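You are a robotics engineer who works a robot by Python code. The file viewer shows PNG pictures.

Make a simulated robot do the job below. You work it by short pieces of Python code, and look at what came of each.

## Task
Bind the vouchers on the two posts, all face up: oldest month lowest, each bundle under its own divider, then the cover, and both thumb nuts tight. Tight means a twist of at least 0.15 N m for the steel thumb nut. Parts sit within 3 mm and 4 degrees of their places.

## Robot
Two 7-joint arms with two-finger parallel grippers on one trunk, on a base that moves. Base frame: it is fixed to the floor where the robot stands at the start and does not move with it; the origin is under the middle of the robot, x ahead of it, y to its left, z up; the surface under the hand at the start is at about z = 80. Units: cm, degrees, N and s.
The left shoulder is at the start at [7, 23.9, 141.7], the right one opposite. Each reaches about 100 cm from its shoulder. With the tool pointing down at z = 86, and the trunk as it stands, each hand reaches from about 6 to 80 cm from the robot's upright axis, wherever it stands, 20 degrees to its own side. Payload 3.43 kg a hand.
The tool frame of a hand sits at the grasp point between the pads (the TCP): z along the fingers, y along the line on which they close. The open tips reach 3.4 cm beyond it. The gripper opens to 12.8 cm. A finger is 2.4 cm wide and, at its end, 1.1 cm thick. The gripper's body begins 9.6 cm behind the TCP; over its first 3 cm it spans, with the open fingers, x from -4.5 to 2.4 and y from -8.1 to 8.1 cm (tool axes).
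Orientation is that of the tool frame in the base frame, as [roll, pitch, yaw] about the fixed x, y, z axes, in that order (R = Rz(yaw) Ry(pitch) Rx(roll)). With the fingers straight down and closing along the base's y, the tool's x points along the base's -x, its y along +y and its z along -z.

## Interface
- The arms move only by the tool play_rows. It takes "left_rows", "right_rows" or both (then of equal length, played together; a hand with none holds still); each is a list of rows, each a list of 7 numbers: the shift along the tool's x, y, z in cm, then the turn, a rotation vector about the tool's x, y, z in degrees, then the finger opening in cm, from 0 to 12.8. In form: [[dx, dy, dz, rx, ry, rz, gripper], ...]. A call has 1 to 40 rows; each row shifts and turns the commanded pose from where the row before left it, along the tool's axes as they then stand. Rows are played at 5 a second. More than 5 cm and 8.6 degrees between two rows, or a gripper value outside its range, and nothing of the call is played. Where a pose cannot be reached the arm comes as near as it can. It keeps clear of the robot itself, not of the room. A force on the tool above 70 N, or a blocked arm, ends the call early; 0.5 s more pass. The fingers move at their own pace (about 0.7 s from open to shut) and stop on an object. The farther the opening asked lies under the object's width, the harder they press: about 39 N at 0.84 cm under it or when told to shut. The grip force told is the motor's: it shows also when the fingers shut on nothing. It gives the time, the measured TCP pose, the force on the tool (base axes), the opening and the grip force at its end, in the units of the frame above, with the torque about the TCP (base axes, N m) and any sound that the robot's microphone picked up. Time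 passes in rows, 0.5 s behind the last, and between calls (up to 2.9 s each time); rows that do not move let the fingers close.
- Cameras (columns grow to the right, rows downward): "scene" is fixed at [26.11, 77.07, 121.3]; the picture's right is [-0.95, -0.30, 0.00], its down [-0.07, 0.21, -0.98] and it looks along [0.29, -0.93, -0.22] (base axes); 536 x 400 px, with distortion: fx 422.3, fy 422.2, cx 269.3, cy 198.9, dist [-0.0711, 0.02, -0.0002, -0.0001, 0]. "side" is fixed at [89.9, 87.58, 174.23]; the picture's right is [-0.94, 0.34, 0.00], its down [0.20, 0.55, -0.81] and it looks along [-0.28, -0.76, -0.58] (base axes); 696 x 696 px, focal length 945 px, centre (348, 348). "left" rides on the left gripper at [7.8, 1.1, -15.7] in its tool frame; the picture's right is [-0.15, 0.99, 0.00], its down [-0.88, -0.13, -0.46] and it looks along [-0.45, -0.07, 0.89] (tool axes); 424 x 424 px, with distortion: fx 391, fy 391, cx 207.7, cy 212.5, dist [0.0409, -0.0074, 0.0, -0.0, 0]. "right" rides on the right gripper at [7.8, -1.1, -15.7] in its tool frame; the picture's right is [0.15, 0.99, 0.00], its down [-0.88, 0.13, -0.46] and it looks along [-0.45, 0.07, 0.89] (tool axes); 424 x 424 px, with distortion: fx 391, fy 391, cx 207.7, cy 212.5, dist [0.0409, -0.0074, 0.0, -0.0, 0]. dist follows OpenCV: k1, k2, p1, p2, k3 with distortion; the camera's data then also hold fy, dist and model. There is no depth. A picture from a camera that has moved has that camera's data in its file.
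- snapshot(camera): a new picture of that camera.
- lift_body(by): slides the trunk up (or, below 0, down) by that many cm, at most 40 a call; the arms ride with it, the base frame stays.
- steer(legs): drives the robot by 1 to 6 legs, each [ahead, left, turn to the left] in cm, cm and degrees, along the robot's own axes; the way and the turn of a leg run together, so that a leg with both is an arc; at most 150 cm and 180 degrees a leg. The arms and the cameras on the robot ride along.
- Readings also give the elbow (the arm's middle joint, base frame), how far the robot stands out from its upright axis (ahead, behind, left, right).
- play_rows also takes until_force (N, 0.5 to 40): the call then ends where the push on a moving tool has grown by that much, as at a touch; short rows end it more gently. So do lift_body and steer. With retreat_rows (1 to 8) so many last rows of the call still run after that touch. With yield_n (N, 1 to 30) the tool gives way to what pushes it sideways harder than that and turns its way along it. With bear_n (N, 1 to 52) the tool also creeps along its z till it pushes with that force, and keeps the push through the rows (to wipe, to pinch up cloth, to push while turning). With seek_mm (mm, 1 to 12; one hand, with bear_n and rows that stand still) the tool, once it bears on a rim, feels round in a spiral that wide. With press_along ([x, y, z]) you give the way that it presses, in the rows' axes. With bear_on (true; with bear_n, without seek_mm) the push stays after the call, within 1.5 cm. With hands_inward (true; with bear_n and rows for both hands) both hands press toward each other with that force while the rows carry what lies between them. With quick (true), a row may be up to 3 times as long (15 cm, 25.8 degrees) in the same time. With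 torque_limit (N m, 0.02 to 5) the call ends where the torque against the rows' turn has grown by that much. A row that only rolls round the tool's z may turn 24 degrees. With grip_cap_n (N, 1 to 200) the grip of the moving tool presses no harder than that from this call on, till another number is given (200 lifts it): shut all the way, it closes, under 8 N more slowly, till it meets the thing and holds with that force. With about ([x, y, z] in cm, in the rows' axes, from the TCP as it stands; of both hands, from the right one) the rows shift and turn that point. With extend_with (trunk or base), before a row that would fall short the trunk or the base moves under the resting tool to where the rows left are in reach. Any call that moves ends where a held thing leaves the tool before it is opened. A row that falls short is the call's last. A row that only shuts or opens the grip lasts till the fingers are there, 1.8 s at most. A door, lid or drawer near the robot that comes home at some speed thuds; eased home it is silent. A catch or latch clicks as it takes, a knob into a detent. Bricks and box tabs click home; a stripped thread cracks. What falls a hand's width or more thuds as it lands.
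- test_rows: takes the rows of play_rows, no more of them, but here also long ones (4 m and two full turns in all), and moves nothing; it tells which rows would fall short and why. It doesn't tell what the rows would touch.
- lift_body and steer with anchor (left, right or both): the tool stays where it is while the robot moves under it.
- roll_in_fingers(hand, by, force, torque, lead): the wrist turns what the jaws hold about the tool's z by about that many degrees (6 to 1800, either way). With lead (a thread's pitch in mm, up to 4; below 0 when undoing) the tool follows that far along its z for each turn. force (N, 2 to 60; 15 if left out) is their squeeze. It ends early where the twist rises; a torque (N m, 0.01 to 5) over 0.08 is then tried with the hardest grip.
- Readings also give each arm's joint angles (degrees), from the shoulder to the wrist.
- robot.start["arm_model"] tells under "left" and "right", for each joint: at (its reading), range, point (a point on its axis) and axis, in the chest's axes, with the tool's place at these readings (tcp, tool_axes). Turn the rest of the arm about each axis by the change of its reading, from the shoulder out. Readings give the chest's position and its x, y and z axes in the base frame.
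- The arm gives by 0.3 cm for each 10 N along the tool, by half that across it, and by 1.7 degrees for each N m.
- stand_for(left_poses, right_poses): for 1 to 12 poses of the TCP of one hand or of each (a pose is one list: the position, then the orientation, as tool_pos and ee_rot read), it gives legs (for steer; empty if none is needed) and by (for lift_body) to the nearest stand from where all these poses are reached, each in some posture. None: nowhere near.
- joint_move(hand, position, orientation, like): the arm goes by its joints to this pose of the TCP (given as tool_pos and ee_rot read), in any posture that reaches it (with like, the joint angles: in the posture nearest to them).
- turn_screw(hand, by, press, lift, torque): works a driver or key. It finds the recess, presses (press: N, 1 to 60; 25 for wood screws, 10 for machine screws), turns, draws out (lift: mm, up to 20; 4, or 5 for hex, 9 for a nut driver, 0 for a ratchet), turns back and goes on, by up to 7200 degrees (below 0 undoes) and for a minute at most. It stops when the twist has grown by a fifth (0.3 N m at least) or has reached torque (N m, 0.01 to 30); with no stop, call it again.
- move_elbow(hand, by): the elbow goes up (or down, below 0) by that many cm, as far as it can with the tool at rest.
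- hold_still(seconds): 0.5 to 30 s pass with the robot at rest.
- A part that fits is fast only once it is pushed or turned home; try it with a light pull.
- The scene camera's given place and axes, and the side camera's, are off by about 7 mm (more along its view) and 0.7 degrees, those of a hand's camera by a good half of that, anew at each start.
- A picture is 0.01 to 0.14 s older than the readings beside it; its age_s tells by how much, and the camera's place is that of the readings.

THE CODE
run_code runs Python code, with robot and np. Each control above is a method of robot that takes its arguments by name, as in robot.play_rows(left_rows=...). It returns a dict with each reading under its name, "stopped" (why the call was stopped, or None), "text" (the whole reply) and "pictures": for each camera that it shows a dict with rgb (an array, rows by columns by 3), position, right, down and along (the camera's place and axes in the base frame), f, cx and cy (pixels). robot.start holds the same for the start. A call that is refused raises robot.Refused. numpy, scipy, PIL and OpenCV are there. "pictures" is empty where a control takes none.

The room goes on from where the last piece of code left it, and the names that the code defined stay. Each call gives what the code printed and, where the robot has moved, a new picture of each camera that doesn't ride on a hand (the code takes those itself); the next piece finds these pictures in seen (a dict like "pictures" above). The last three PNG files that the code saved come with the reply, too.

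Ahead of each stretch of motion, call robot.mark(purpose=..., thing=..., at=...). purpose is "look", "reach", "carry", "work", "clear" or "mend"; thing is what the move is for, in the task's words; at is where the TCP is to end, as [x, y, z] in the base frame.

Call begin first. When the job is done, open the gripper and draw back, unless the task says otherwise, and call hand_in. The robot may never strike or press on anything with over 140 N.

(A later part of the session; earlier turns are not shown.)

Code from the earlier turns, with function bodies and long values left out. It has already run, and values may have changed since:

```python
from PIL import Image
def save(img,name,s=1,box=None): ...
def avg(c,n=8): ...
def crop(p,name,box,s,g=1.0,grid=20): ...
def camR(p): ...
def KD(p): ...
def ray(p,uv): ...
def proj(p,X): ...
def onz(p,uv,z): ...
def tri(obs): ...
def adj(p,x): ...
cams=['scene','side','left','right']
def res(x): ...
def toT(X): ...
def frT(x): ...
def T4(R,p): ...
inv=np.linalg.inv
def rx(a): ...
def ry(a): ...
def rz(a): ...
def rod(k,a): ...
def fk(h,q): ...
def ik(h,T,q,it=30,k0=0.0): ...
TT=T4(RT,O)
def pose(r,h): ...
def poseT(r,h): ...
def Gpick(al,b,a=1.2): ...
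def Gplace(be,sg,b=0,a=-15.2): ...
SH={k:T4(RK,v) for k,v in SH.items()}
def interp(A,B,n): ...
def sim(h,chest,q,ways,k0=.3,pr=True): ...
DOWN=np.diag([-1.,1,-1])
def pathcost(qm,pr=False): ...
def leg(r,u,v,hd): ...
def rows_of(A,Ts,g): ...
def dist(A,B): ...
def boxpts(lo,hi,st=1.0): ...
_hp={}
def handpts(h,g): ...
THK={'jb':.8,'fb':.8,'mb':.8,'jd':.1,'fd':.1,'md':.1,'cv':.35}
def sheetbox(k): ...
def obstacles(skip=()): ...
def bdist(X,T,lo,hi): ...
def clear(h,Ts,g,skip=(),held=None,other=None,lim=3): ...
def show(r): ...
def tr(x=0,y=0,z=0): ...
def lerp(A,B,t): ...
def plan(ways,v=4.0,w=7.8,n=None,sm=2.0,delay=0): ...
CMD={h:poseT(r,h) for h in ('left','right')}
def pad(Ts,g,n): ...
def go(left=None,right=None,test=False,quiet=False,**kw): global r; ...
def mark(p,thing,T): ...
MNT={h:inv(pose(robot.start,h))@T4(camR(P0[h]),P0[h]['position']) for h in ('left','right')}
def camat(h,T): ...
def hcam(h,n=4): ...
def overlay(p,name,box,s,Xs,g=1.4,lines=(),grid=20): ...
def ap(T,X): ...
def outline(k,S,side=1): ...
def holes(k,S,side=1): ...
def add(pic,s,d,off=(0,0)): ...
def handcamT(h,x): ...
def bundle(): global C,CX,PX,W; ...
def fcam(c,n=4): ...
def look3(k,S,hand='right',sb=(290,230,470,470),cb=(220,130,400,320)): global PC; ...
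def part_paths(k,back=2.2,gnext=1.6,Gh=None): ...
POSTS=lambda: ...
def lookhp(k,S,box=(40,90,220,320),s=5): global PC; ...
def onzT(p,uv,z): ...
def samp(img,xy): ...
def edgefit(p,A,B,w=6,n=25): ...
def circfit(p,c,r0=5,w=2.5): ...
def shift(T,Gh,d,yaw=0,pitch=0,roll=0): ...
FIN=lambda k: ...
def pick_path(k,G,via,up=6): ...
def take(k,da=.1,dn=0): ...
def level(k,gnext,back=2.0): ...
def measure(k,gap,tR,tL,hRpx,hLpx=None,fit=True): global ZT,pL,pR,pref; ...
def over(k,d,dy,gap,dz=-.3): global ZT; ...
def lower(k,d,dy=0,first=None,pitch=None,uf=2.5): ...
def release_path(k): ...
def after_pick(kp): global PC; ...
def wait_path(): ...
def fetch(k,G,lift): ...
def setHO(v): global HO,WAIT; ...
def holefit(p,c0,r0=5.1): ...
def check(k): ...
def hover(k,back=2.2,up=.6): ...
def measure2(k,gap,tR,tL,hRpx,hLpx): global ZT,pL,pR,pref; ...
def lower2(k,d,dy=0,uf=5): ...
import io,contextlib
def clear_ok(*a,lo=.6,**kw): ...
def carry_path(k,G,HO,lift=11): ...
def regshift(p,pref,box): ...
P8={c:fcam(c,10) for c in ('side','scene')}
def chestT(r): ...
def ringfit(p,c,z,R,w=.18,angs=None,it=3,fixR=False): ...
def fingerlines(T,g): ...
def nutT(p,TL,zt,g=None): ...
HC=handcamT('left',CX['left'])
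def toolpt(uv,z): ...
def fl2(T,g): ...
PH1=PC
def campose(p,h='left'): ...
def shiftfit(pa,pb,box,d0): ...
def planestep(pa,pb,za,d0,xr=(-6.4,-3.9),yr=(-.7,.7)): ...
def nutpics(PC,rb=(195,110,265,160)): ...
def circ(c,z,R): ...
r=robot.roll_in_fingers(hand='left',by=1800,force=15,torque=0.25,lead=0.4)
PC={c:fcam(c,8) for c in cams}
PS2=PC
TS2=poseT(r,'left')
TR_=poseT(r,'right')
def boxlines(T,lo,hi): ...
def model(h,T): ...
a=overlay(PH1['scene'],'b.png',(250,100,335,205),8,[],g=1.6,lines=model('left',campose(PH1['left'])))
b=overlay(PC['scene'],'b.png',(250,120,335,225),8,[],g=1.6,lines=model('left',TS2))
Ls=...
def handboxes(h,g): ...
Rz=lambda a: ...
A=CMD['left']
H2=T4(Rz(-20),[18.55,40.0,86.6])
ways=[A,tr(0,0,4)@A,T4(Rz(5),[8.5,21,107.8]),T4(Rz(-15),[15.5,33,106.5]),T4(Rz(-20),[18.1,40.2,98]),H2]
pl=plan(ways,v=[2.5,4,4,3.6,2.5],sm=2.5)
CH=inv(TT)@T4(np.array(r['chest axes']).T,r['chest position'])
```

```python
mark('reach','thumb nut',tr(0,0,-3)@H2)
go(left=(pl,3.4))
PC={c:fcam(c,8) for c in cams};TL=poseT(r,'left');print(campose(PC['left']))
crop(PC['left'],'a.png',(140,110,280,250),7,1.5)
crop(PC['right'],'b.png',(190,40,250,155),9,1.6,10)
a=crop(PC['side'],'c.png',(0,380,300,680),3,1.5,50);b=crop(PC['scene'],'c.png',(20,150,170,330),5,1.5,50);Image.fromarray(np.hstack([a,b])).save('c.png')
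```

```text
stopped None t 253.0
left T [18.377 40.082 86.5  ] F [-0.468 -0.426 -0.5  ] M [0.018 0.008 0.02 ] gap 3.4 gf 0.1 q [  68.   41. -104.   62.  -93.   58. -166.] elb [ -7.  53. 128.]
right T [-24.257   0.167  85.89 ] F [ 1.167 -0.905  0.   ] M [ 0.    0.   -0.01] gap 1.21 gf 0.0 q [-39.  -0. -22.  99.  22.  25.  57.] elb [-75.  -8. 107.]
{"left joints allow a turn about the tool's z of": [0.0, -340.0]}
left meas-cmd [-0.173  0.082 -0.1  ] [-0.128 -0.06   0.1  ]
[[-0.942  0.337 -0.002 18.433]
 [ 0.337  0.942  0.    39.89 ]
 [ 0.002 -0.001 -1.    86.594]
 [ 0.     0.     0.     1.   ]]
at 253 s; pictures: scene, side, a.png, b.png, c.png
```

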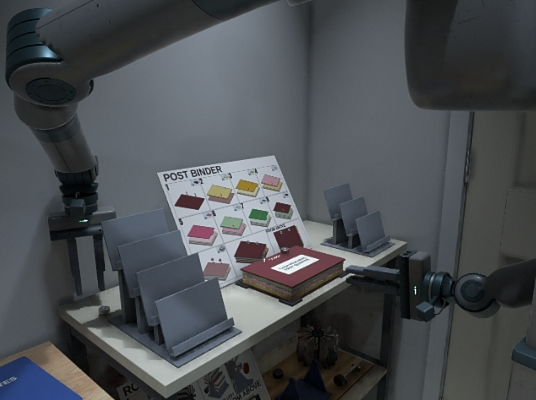

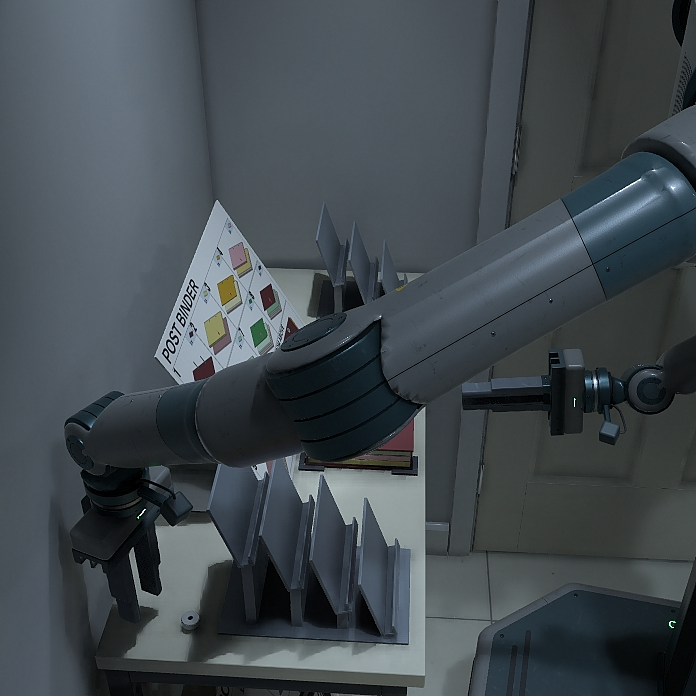

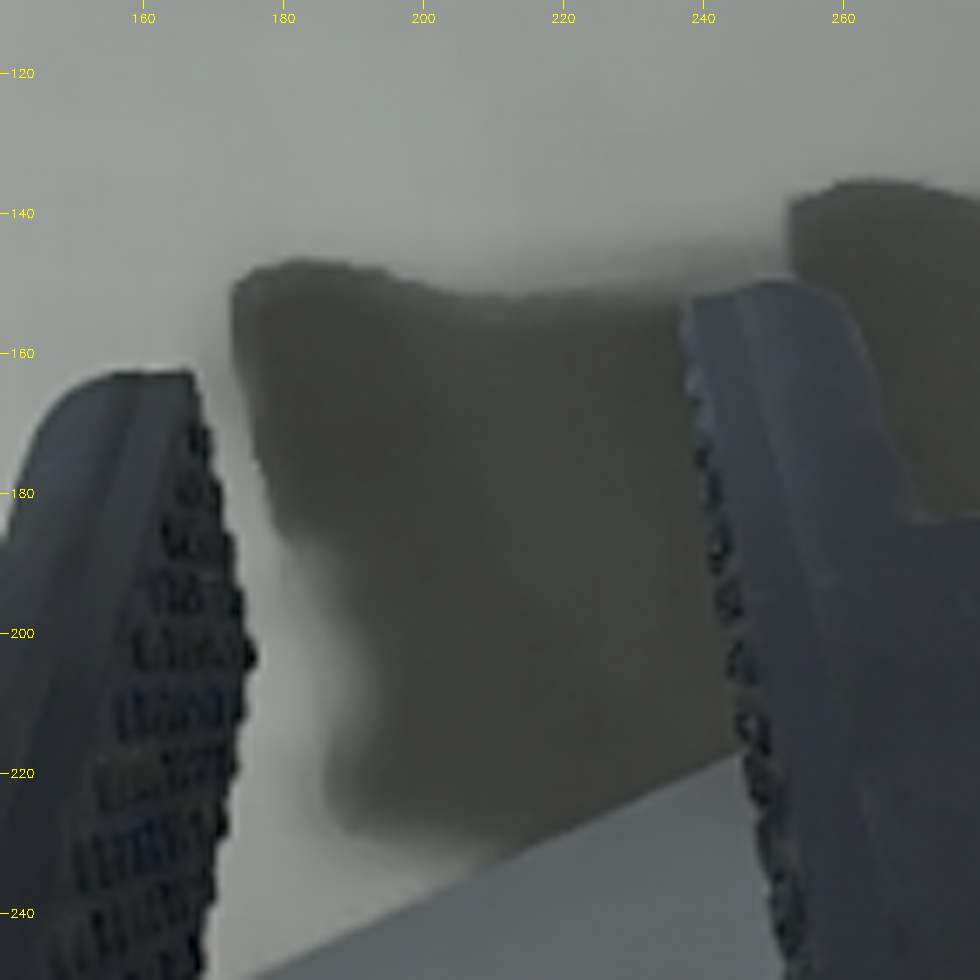

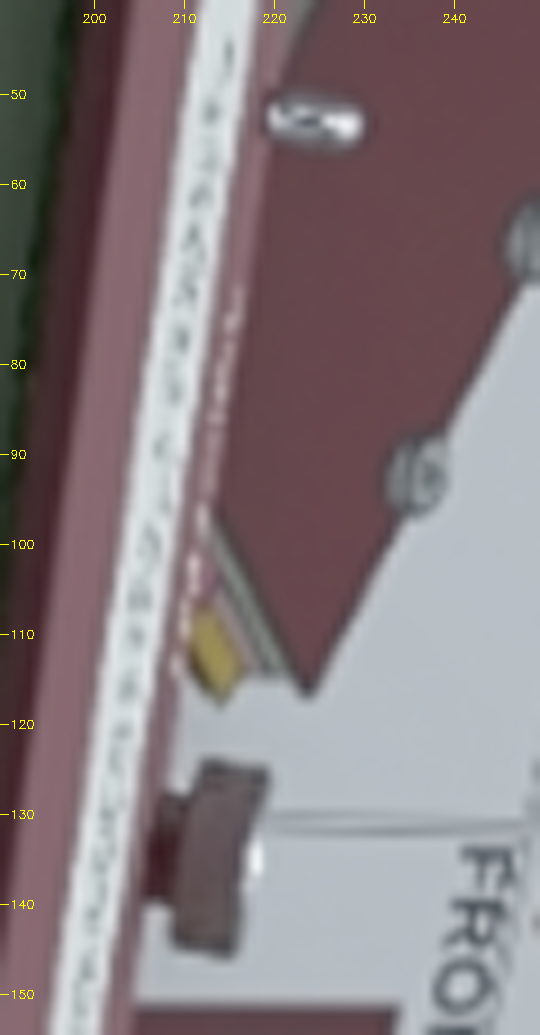

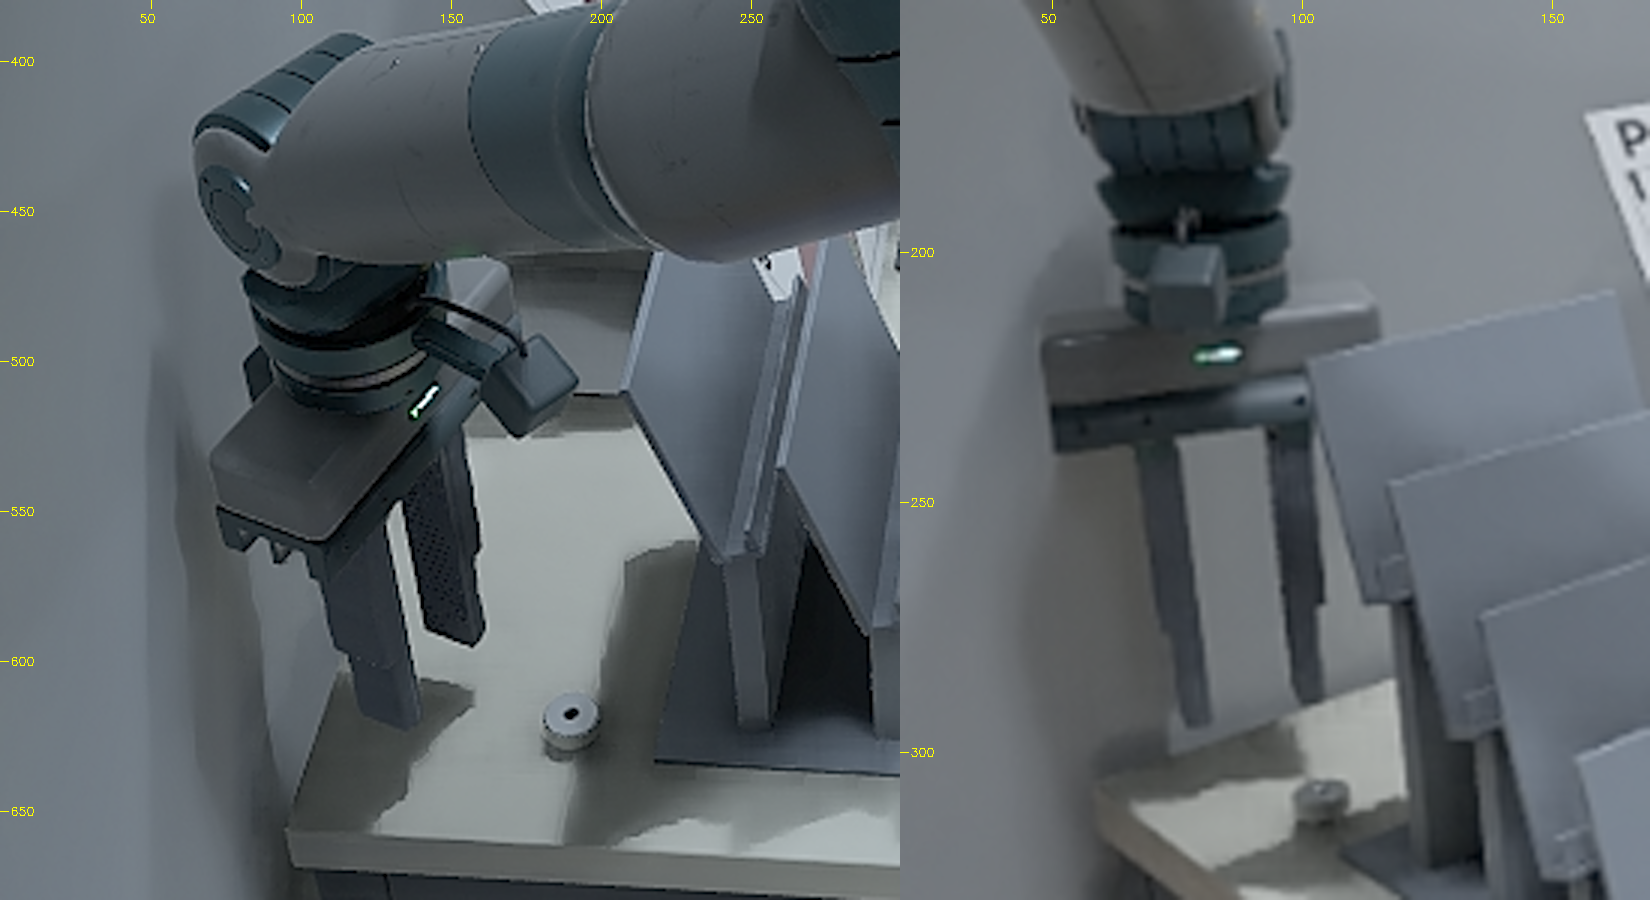

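```python
PM={c:fcam(c,10) for c in cams}
crop(PM['left'],'a.png',(0,0,424,260),3,1.4,50)
a=crop(PM['side'],'b.png',(170,598,210,638),14,1.2,10);b=crop(PM['scene'],'b.png',(84,290,124,330),14,1.2,10);Image.fromarray(np.hstack([a,b])).save('b.png')
d=np.abs(PM['side']['f32']/PM['side']['f32'][600:,450:].mean()-PS2['side']['f32']/PS2['side']['f32'][600:,450:].mean()).mean(2)
Image.fromarray(np.clip(d*250,0,255).astype(np.uint8)).save('c.png')
print([onzT(PM['side'],[190,617.6],z) for z in (81.1,81.3)],[onzT(PM['scene'],[103.6,307.5],z) for z in (81.1,81.3)])
```

```text
[array([12.537, 40.02 , 81.1  ]), array([12.486, 40.175, 81.3  ])] [array([12.815, 39.984, 81.1  ]), array([12.441, 40.162, 81.3  ])]
at 253 s; pictures: a.png, b.png, c.png
```

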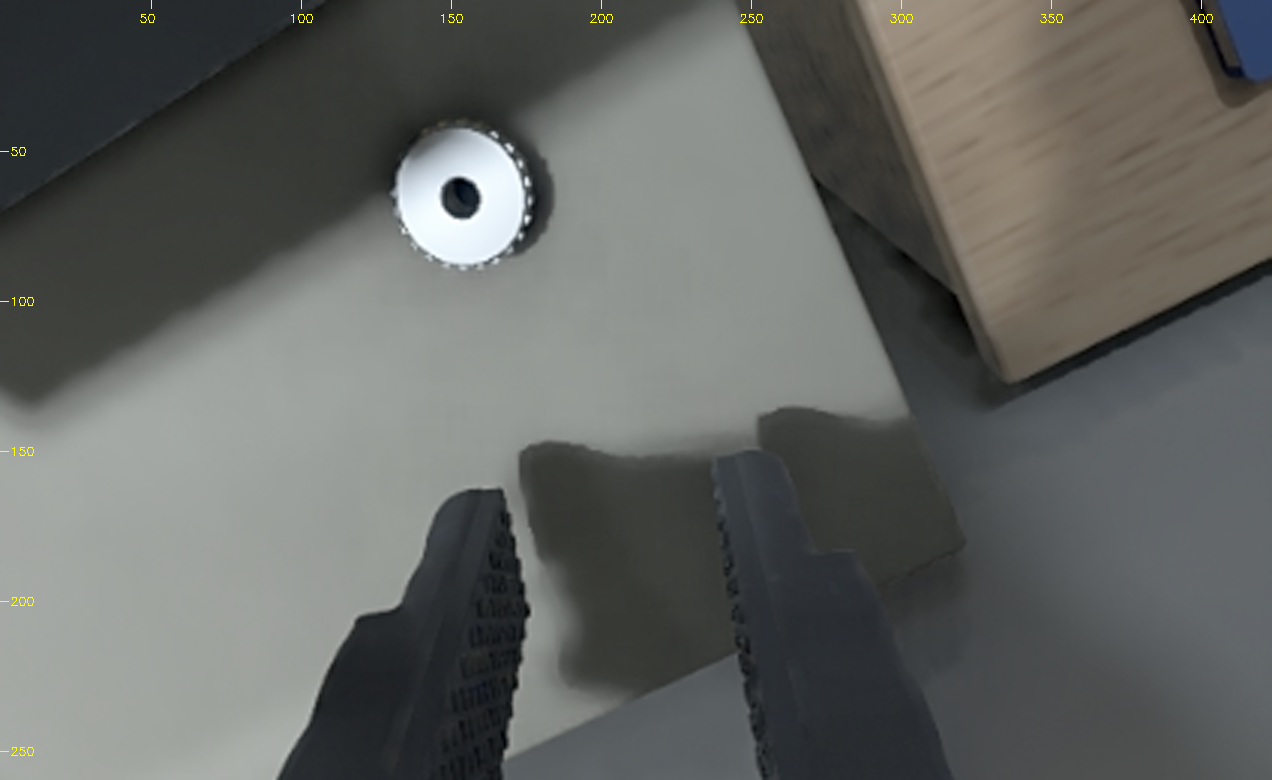

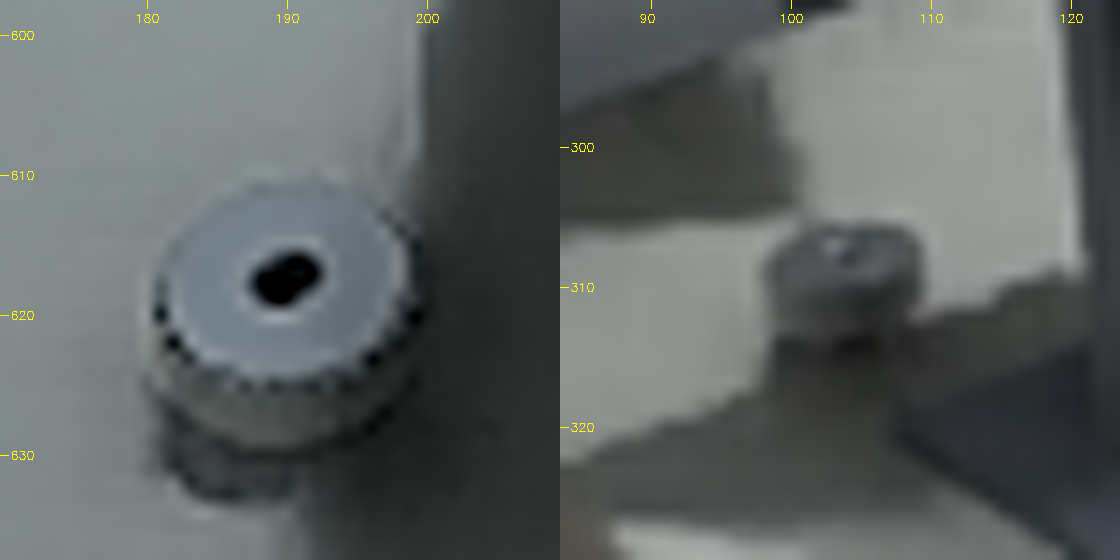

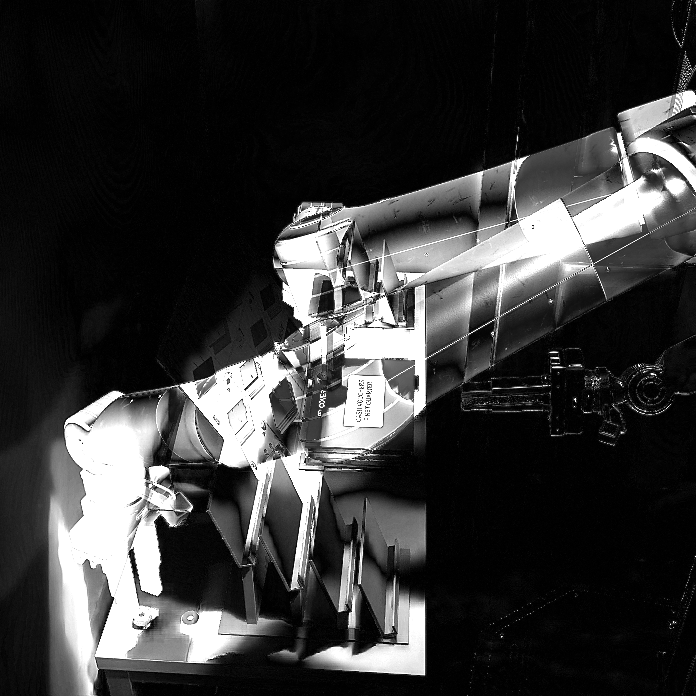

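```python
for obs in ([(PM['side'],np.array([207,510.])),(PM['scene'],np.array([100.3,221.3]))],[(PS2['side'],np.array([229,427.5])),(PM['scene'],np.array([162,207.5]))]):
    X,e=tri(obs);print(toT(X),e,(inv(SH['jd'])@np.r_[toT(X),1])[:3])
ch,rh=circfit(PM['left'],[153,65.5],6.7,2);nt=toolpt(ch,86.55-81.25);print(ch,rh,nt,(CMD['left']@np.r_[nt,1])[:3],(TL@np.r_[nt,1])[:3])
_obs0=obstacles
def obstacles(skip=()):
    ob=_obs0(skip);ob['wallB']=(np.eye(4),[25,-100,0],[50,200,300]);T,lo,hi=ob['backjd'];ob['backjd']=(T,[lo[0],-7.1,lo[2]],[-4.5,7.1,hi[2]]);return ob
def cl(T,g=3.2):
    f=io.StringIO()
    with contextlib.redirect_stdout(f):clear('left',[T],g,lim=4)
    s=f.getvalue();d=eval(s[s.index('{'):]);return {k:v[0] for k,v in d.items() if k[1]!='table'}
NC=np.array([12.55,40.15,80.85])
CH=inv(TT)@T4(np.array(r['chest axes']).T,r['chest position'])
for yaw in (-20,-25,-30,-35):
    for pit in (6,9,12,15):
        R=Rz(yaw)@ry(pit)[:3,:3];T=T4(R,NC-R[:,2]*2.85);q,e,_=ik('left',inv(CH)@T,r['left_joint angles'])
        print(yaw,pit,cl(T),q.round(0),round(e,2))
```

```text
[  8.607  40.924 100.646] [array([ 0.2, -0.7]), array([-0.3,  0.3])] [-4.424  7.044 -0.215]
[  8.548  27.115 100.646] [array([ 0.3, -1.1]), array([-0.4,  0.5])] [-4.443 -6.765 -0.159]
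[153.085  65.552] 6.856674179968554 [ 5.573 -1.767  5.3  ] [12.709 40.246 81.3  ] [12.541 40.306 81.193]
-20 6 {('body', 'backjd'): 1.6, ('body', 'lipjd'): 3.2, ('wrist', 'backjd'): 1.7, ('cam', 'backjd'): 0.5, ('cam', 'backmd'): 2.6} [  66.   41. -106.   66.  -93.   60. -162.] 0.0
-20 9 {('body', 'backjd'): 2.4, ('body', 'lipjd'): 3.8, ('wrist', 'backjd'): 2.6, ('cam', 'backjd'): 0.4, ('cam', 'backmd'): 3.3} [  66.   39. -106.   62.  -90.   63. -165.] 0.0
-20 12 {('body', 'backjd'): 3.3, ('wrist', 'wallB'): 2.7, ('wrist', 'backjd'): 3.5, ('cam', 'backjd'): 0.5} [  66.   36. -106.   57.  -88.   66. -168.] 0.0
-20 15 {('body', 'wallB'): 3.4, ('wrist', 'wallB'): 1.3, ('cam', 'backjd'): 0.4} [  66.   34. -106.   52.  -86.   70. -171.] 0.0
-25 6 {('body', 'backjd'): 1.2, ('body', 'lipjd'): 2.8, ('wrist', 'backjd'): 1.6, ('cam', 'backjd'): 0.8, ('cam', 'backmd'): 3.1} [  66.   41. -106.   66.  -93.   60. -167.] 0.0
-25 9 {('body', 'backjd'): 1.9, ('body', 'lipjd'): 3.4, ('wrist', 'backjd'): 2.5, ('cam', 'backjd'): 0.7, ('cam', 'backmd'): 3.6} [  66.   39. -106.   62.  -91.   63. -169.] 0.0
-25 12 {('body', 'backjd'): 2.8, ('body', 'lipjd'): 4.0, ('wrist', 'wallB'): 2.9, ('wrist', 'backjd'): 3.4, ('cam', 'backjd'): 0.7} [  66.   36. -106.   58.  -89.   66. -171.] 0.0
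-25 15 {('body', 'wallB'): 3.6, ('body', 'backjd'): 3.6, ('wrist', 'wallB'): 1.5, ('cam', 'backjd'): 0.7} [  66.   34. -106.   53.  -88.   70. -172.] 0.67
-30 6 {('body', 'backjd'): 0.7, ('body', 'lipjd'): 2.4, ('wrist', 'backjd'): 1.5, ('cam', 'backjd'): 1.0, ('cam', 'backmd'): 3.7} [  67.   41. -107.   66.  -94.   60. -171.] 0.0
-30 9 {('body', 'backjd'): 1.5, ('body', 'lipjd'): 2.9, ('wrist', 'backjd'): 2.4, ('cam', 'backjd'): 1.0} [  67.   38. -107.   63.  -92.   63. -172.] 0.3
-30 12 {('body', 'backjd'): 2.3, ('body', 'lipjd'): 3.5, ('wrist', 'wallB'): 3.1, ('wrist', 'backjd'): 3.2, ('cam', 'backjd'): 1.0} [  67.   36. -107.   59.  -90.   66. -172.] 1.02
-30 15 {('body', 'wallB'): 3.5, ('body', 'backjd'): 3.0, ('wrist', 'wallB'): 1.8, ('cam', 'backjd'): 1.1} [  66.   34. -106.   54.  -89.   70. -172.] 1.8
-35 6 {('fin', 'backjd'): 3.8, ('body', 'backjd'): 0.3, ('body', 'lipjd'): 2.0, ('wrist', 'backjd'): 1.5, ('cam', 'backjd'): 1.3} [  68.   40. -109.   67.  -93.   59. -172.] 1.03
-35 9 {('body', 'backjd'): 1.0, ('body', 'lipjd'): 2.5, ('wrist', 'backjd'): 2.2, ('cam', 'backjd'): 1.4} [  68.   38. -109.   63.  -92.   62. -172.] 1.62
-35 12 {('body', 'backjd'): 1.8, ('body', 'lipjd'): 3.0, ('wrist', 'wallB'): 3.4, ('wrist', 'backjd'): 3.1, ('cam', 'backjd'): 1.3} [  67.   36. -108.   60.  -91.   66. -172.] 2.24
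-35 15 {('body', 'wallB'): 3.4, ('body', 'backjd'): 2.5, ('body', 'lipjd'): 3.6, ('wrist', 'wallB'): 2.2, ('wrist', 'backjd'): 3.9, ('cam', 'backjd'): 1.4} [  67.   34. -108.   56.  -90.   69. -172.] 2.91
at 253 s; pictures: none, as the robot has not moved
```

```python
NT=np.array([12.68,40.25,81.3])
for yaw,lean in ((-25,0),(-25,2.5),(-27,2),(-22,2.5)):
    R=Rz(yaw)@ry(9)[:3,:3]@rx(lean)[:3,:3];G2=T4(R,NT-R@np.array([.05,0,2.7]));print(yaw,lean,(-R[:,2]).round(3),cl(G2))
    H3=tr(0,0,1.9)@G2
    pl=plan([CMD['left'],tr(.8,0,.9)@H3,H3],v=[1.6,.9],sm=1.5)
    clear('left',pl+[G2],3.4,lim=2.5)
    go(left=(pl+[G2],3.4),test=True)
```

```text
-25 0 [ 0.142 -0.066  0.988] {('body', 'backjd'): 2.0, ('body', 'lipjd'): 3.5, ('wrist', 'backjd'): 2.6, ('cam', 'backjd'): 0.8, ('cam', 'backmd'): 4.0}
left clearance {('body', 'wallB'): (1.8, 0), ('body', 'backjd'): (1.6, 5), ('cam', 'backjd'): (0.8, 6), ('tip', 'table'): (0.6, 6), ('wrist', 'backjd'): (2.4, 5)}
7 rows: every row is in reach
-25 2.5 [ 0.16  -0.027  0.987] {('body', 'backjd'): 2.3, ('body', 'lipjd'): 3.7, ('wrist', 'wallB'): 3.6, ('wrist', 'backjd'): 2.9, ('cam', 'backjd'): 1.6}
left clearance {('body', 'wallB'): (1.8, 0), ('body', 'backjd'): (1.9, 5), ('cam', 'backjd'): (1.6, 6), ('tip', 'table'): (0.4, 6)}
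7 rows: every row is in reach
-27 2 [ 0.155 -0.04   0.987] {('body', 'backjd'): 2.0, ('body', 'lipjd'): 3.5, ('wrist', 'wallB'): 3.7, ('wrist', 'backjd'): 2.8, ('cam', 'backjd'): 1.6}
left clearance {('body', 'wallB'): (1.8, 0), ('body', 'backjd'): (1.7, 5), ('cam', 'backjd'): (1.6, 6), ('tip', 'table'): (0.5, 6)}
7 rows: every row is in reach
-22 2.5 [ 0.161 -0.018  0.987] {('body', 'backjd'): 2.5, ('body', 'lipjd'): 4.0, ('wrist', 'wallB'): 3.5, ('wrist', 'backjd'): 3.0, ('cam', 'backjd'): 1.4}
left clearance {('body', 'wallB'): (1.8, 0), ('body', 'backjd'): (2.1, 5), ('cam', 'backjd'): (1.4, 6), ('tip', 'table'): (0.4, 6)}
7 rows: every row is in reach
at 253 s; pictures: scene, side
```

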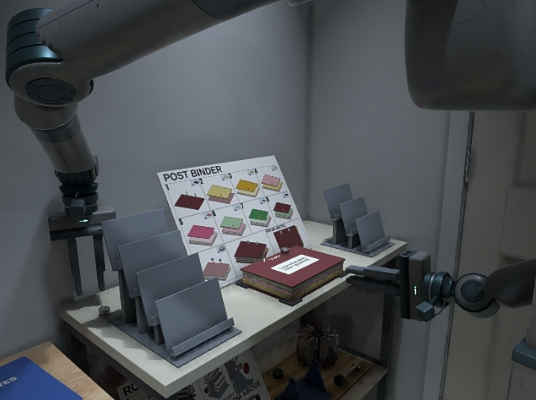

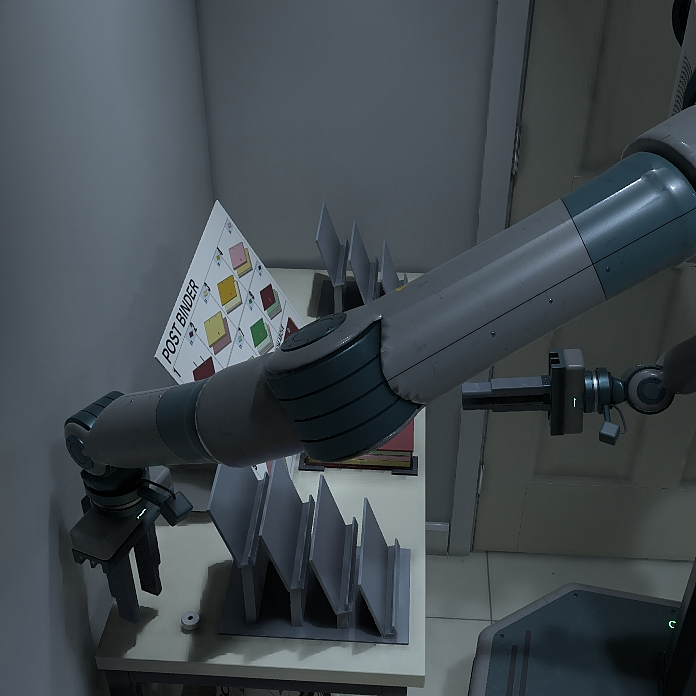

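```python
R=Rz(-25)@ry(9)[:3,:3]@rx(1.8)[:3,:3];G2=T4(R,NT-R@np.array([.05,0,2.7]));H3=tr(0,0,1.9)@G2
pl=plan([CMD['left'],tr(.8,0,.9)@H3,H3],v=[1.6,.9],sm=1.5)
mark('reach','thumb nut',G2)
go(left=(pl,3.4))
PC={c:fcam(c,8) for c in cams};TL=poseT(r,'left');print(campose(PC['left']))
exp=proj(HC,(inv(H3)@np.r_[NT,1])[:3]).ravel();ch,rh=circfit(PC['left'],exp,5.8,2.8);print(exp,ch,rh)
def raypt(T,uv,z):
    o,d=ray(HC,uv);o=T[:3,:3]@o+T[:3,3];d=T[:3,:3]@np.ravel(d);return o+d*(z-o[2])/d[2]
print(raypt(H3,ch,81.3),raypt(TL,ch,81.25))
crop(PC['left'],'a.png',(140,110,280,250),7,1.5)
a=crop(PC['side'],'c.png',(70,470,250,650),5,1.5,50);b=crop(PC['scene'],'c.png',(20,150,170,330),5,1.5,50);Image.fromarray(np.hstack([a,b])).save('c.png')
```

```text
stopped None t 254.6
left T [12.938 39.914 85.99 ] F [-0.172  0.142 -0.5  ] M [-0.04   0.015  0.   ] gap 3.4 gf 0.2 q [  68.   41. -105.   66.  -90.   65. -168.] elb [ -8.  54. 128.]
right T [-24.257   0.167  85.89 ] F [-0.204 -0.528 -0.2  ] M [-0.024 -0.044 -0.01 ] gap 1.21 gf 0.1 q [-39.  -0. -22.  99.  22.  25.  57.] elb [-75.  -8. 107.]
{"left joints allow a turn about the tool's z of": [0.0, -340.0]}
left meas-cmd [-0.205 -0.213  0.132] [-0.132 -0.049  0.316]
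[[-0.899  0.409 -0.157 12.876]
 [ 0.409  0.912  0.035 40.036]
 [ 0.158 -0.033 -0.987 85.928]
 [ 0.     0.     0.     1.   ]]
[207.407 175.473] [209.617 175.798] 5.477792306209851
[12.759 40.341 81.3  ] [12.589 40.084 81.25 ]
at 255 s; pictures: scene, side, a.png, c.png
```

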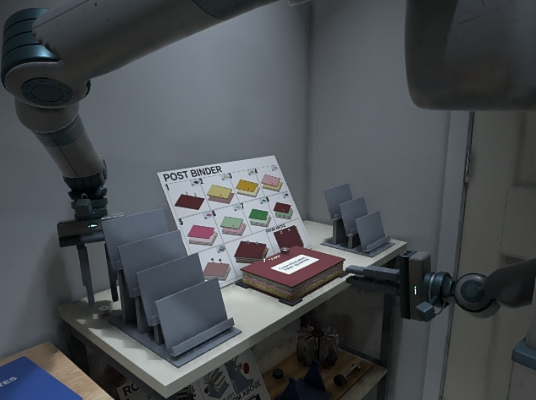

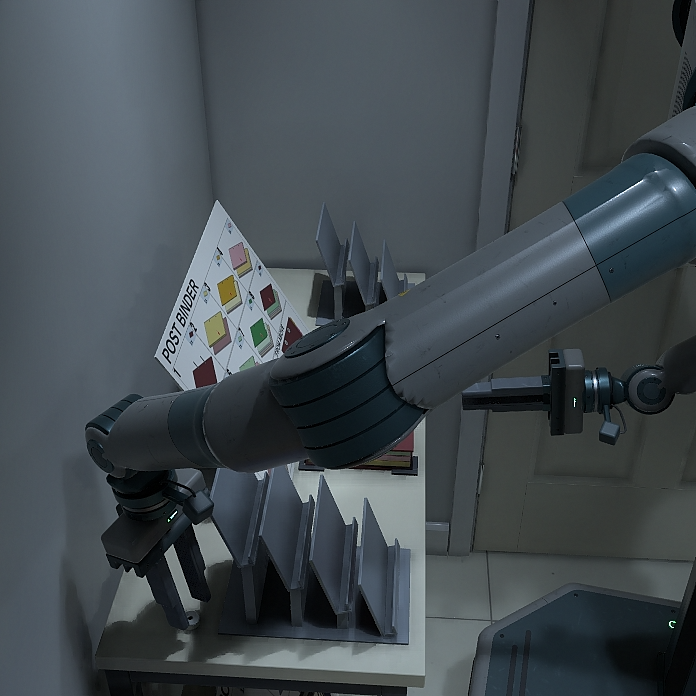

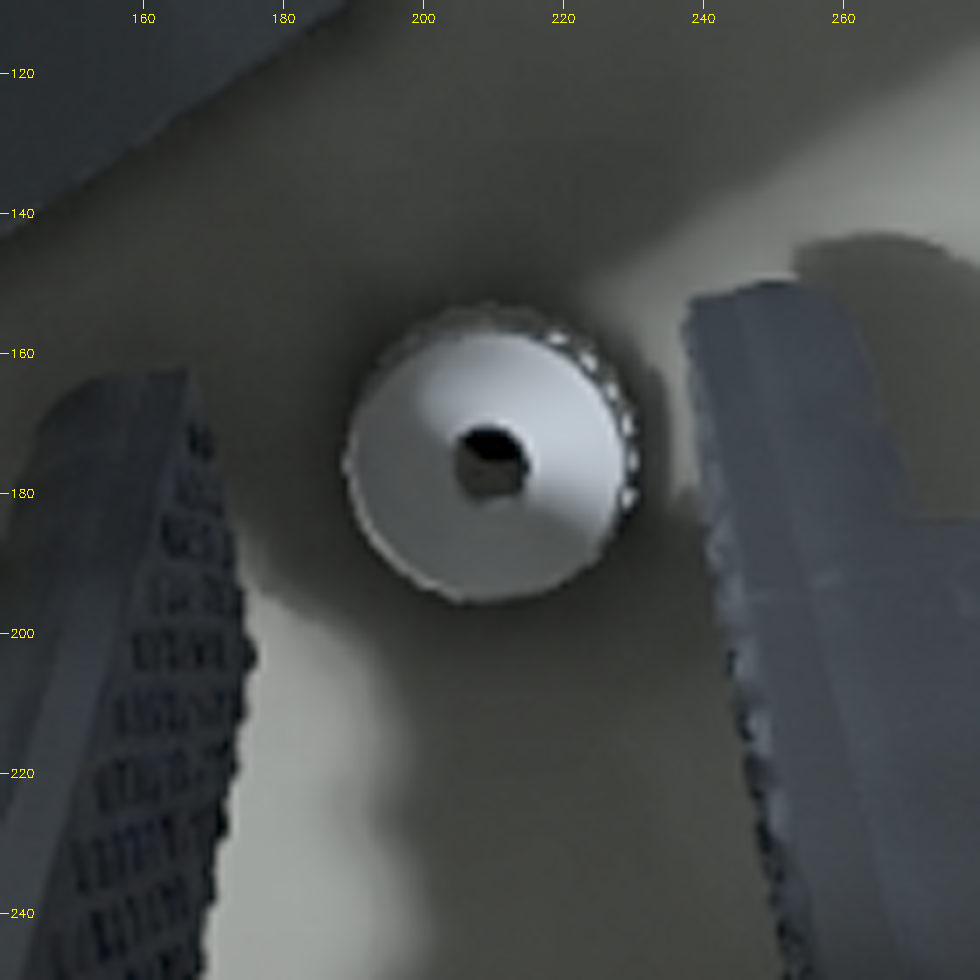

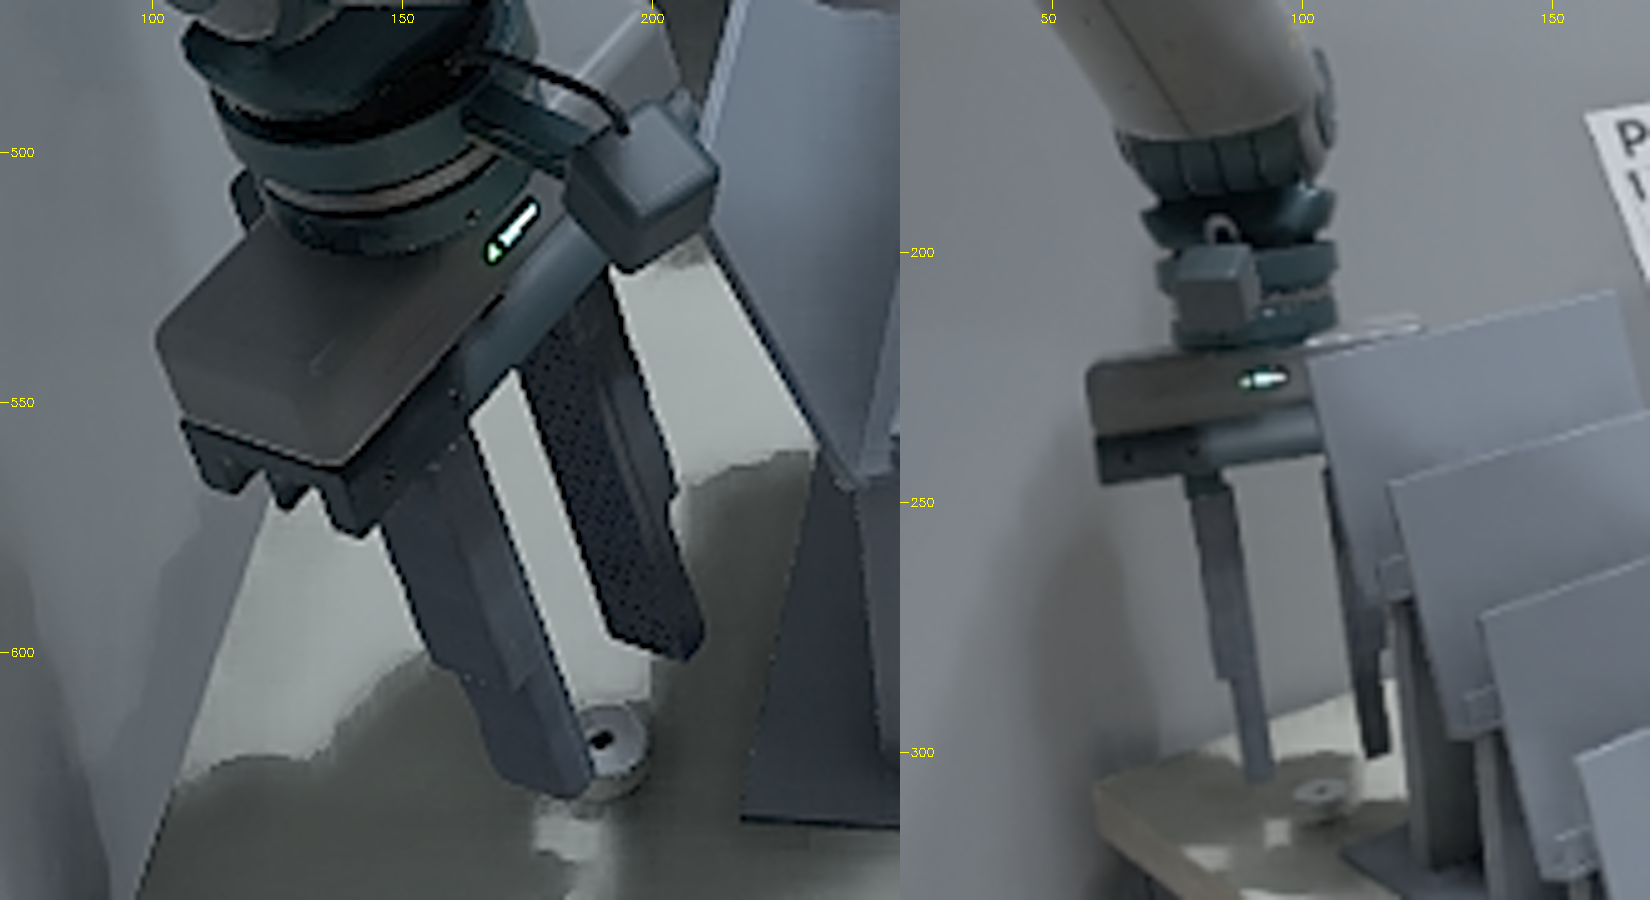

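```python
G2=tr(.06,.09,-2.0)@H3
pl=plan([CMD['left'],G2],v=.8,sm=1)
go(left=(pl,3.0))
p=fcam('left',6);ch,rh=circfit(p,proj(HC,np.array([.05,0,2.7])).ravel(),6.2,2.8);nt=toolpt(ch,2.7);print(ch,rh,nt)
if r['stopped'] is None and np.linalg.norm(nt[:2])<.25 and abs(rh-6.1)<.7 and np.linalg.norm(r['left_ft_force'])<3:
    go(left=([CMD['left']],0.0))
PG2={c:fcam(c,8) for c in cams};ch,rh=circfit(PG2['left'],ch,6.2,2);print(ch,rh,toolpt(ch,2.7));TG2=poseT(r,'left');print(campose(PG2['left']))
a=crop(p,'a.png',(150,130,270,240),6,1.5);b=crop(PG2['left'],'a.png',(150,130,270,240),6,1.5);Image.fromarray(np.hstack([a,b])).save('a.png')
a=crop(PG2['side'],'c.png',(70,470,250,650),5,1.5,50);b=crop(PG2['scene'],'c.png',(20,150,170,330),5,1.5,50);Image.fromarray(np.hstack([a,b])).save('c.png')
```

```text
stopped None t 255.7
left T [12.993 40.212 83.98 ] F [ 0.203 -0.457 -0.6  ] M [ 0.    0.   -0.01] gap 2.99 gf 0.1 q [  66.   40. -105.   62.  -90.   64. -171.] elb [ -8.  53. 127.]
right T [-24.257   0.167  85.89 ] F [-0.498 -0.111  0.2  ] M [ 0.033 -0.051  0.   ] gap 1.21 gf 0.2 q [-39.  -0. -22.  99.  22.  25.  57.] elb [-75.  -8. 107.]
{"left joints allow a turn about the tool's z of": [0.0, -340.0]}
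left meas-cmd [-0.211 -0.006  0.122] [-0.095  0.264  0.432]
[203.525 185.97 ] 6.4705982602513314 [-0.02  -0.102  2.7  ]
stopped None t 256.3
left T [13.008 40.251 83.89 ] F [ 0.193  0.304 -0.2  ] M [-0.005 -0.013 -0.01 ] gap 2.11 gf 38.8 q [  66.   40. -105.   62.  -90.   64. -171.] elb [ -8.  53. 127.]
right T [-24.257   0.167  85.88 ] F [-0.264  0.102 -0.1  ] M [0.019 0.03  0.02 ] gap 1.21 gf 0.1 q [-39.  -0. -22.  99.  22.  25.  57.] elb [-75.  -8. 107.]
{'left_mean force': [0.04, 0.06, 0.03], 'right_mean force': [-0.38, -0.16, -0.25], "left joints allow a turn about the tool's z of": [0.0, -340.0]}
left meas-cmd [-0.195  0.034  0.032] [-0.269  0.125  0.347]
[205.685 185.558] 6.42615627319205 [-0.014  0.007  2.7  ]
[[-0.898  0.409 -0.161 13.102]
 [ 0.409  0.912  0.035 40.198]
 [ 0.161 -0.035 -0.986 83.912]
 [ 0.     0.     0.     1.   ]]
at 256 s; pictures: scene, side, a.png, c.png
```

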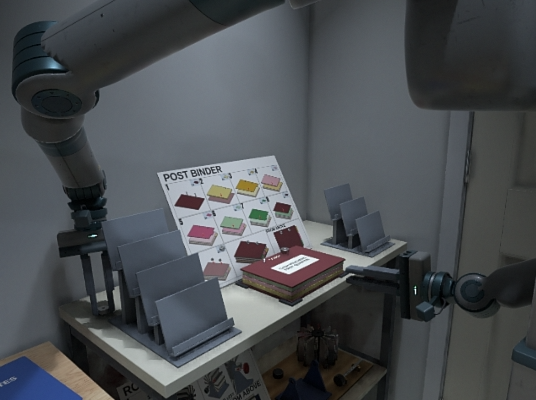

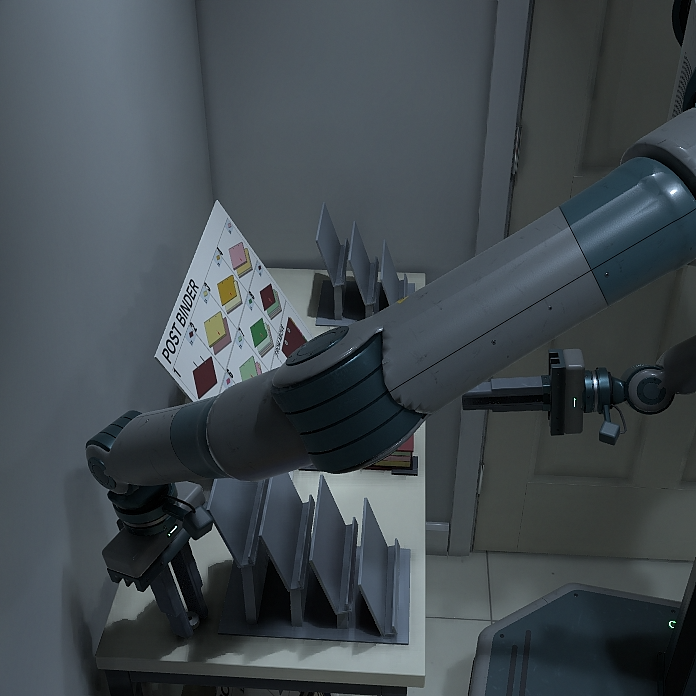

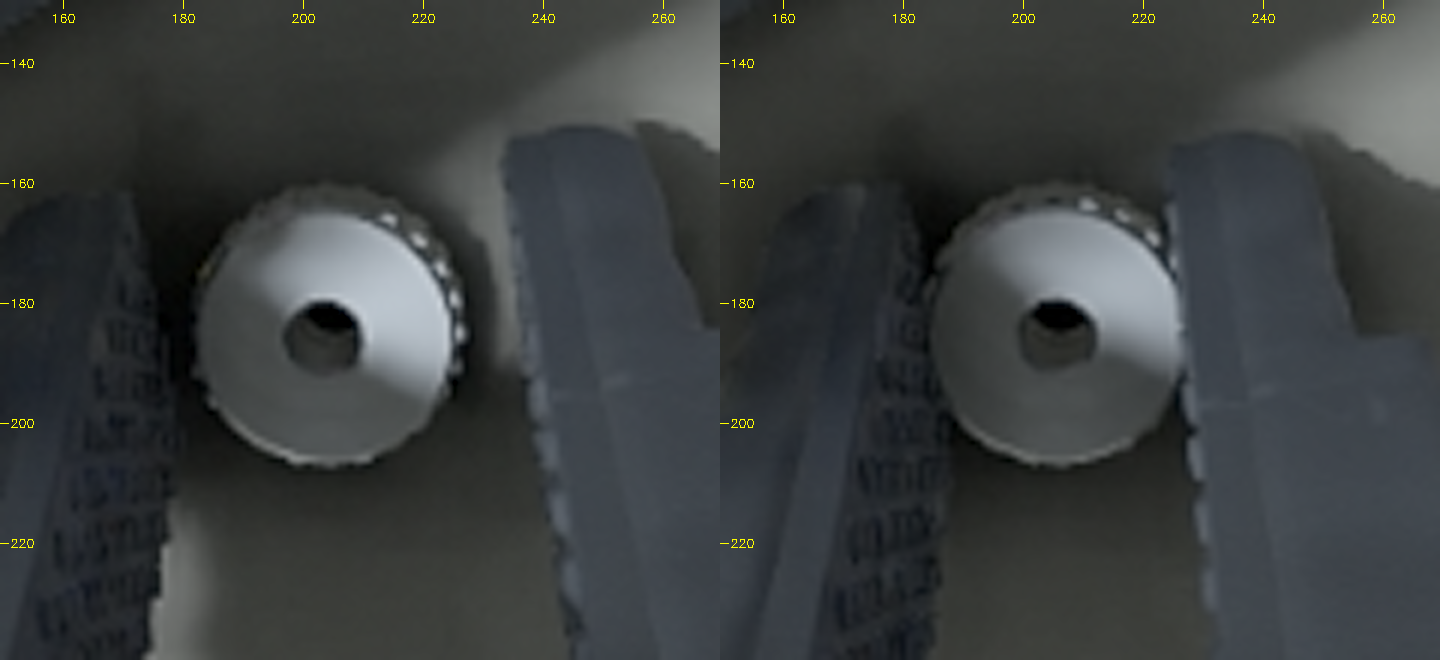

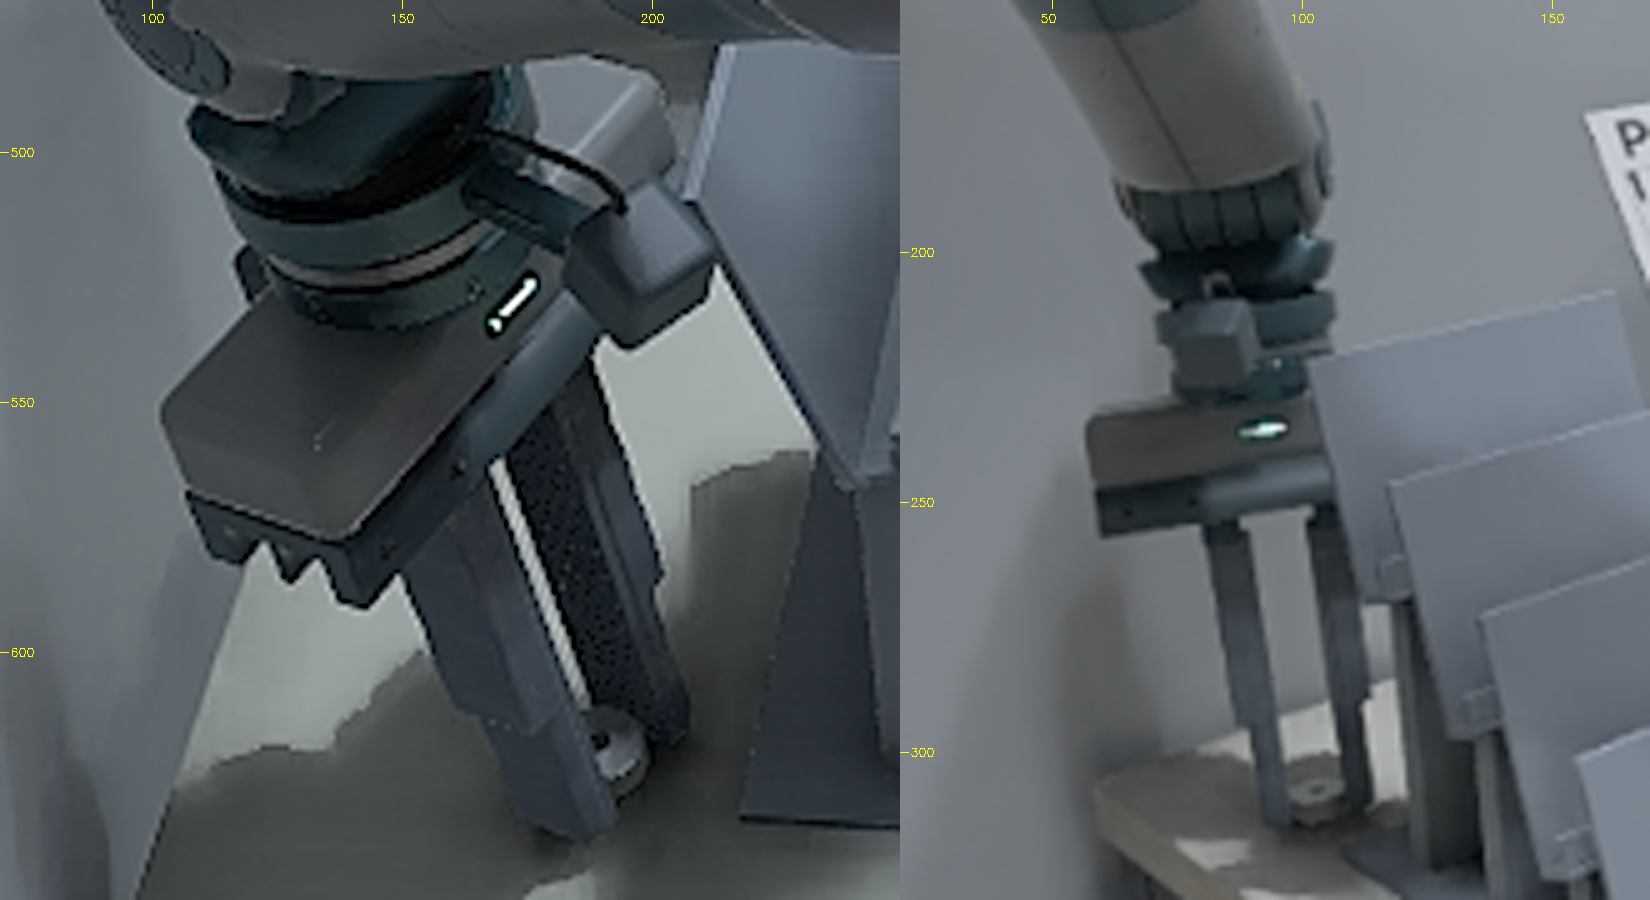

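```python
A=CMD['left'];NTt=np.array([0,.007,2.67]);Rp=lambda a:Rz(a)@ry(9.2)[:3,:3]
H4=T4(Rp(5),np.array([.25,4.42,93.4])-Rp(5)@NTt)
ways=[A,A@tr(0,0,-8),T4(Rp(-21),[14.8,38,103]),T4(Rp(-15),[12.3,30.5,108]),T4(Rp(-8),[7.5,20.5,107]),H4]
pl=plan(ways,v=[2.5,3.6,4,4,3.2],sm=2.5)
print(len(pl));ok=clear_ok('left',pl[1:],2.2,lim=3,other=([CMD['right']],1.2),lo=1.2)
if ok:
    mark('carry','thumb nut',tr(0,0,-7.7)@H4)
    go(left=(pl,0.0))
    PC={c:fcam(c,8) for c in cams};TL=poseT(r,'left');print(campose(PC['left']))
    ch,rh=circfit(PC['left'],[205.7,185.6],6.3,2);print(ch,rh,proj(HC,(inv(H4)@np.array([.25,4.42,85.1,1]))[:3]))
    crop(PC['left'],'a.png',(100,40,300,240),5,1.5)
    crop(PC['right'],'b.png',(205,30,335,100),9,1.4,10)
    a=crop(PC['side'],'c.png',(290,340,350,425),10,1.5,10);b=crop(PC['scene'],'c.png',(240,195,300,280),10,1.5,10);Image.fromarray(np.hstack([a,b])).save('c.png')
```

```text
21
left clearance {('tip', 'table'): (2.4, 0), ('body', 'backjd'): (2.1, 1), ('wrist', 'backjd'): (3.0, 0), ('cam', 'backjd'): (2.0, 0), ('wrist', 'wallB'): (2.3, 4), ('tip', 'backjd'): (2.9, 7)}
stopped None t 261.5
left T [ 0.566  4.276 96.12 ] F [ 0.141 -0.812 -0.3  ] M [ 0.015 -0.059  0.   ] gap 2.11 gf 39.3 q [  76.   17. -105.   89.  -94.   72.  -92.] elb [ -2.  36. 131.]
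right T [-24.357   0.243  85.89 ] F [-0.152  0.589 -0.2  ] M [ 0.004 -0.009  0.03 ] gap 1.21 gf 0.1 q [-39.  -0. -22.  99.  22.  26.  57.] elb [-75.  -8. 107.]
{"left joints allow a turn about the tool's z of": [80.0, -260.0]}
left meas-cmd [-0.11  -0.174  0.084] [0.081 0.208 0.084]
[[-0.982 -0.092 -0.167  0.572]
 [-0.091  0.996 -0.015  4.221]
 [ 0.168  0.001 -0.986 96.175]
 [ 0.     0.     0.     1.   ]]
[205.838 185.809] 6.486879723084923 [[208.961 155.755]]
at 262 s; pictures: scene, side, a.png, b.png, c.png
```

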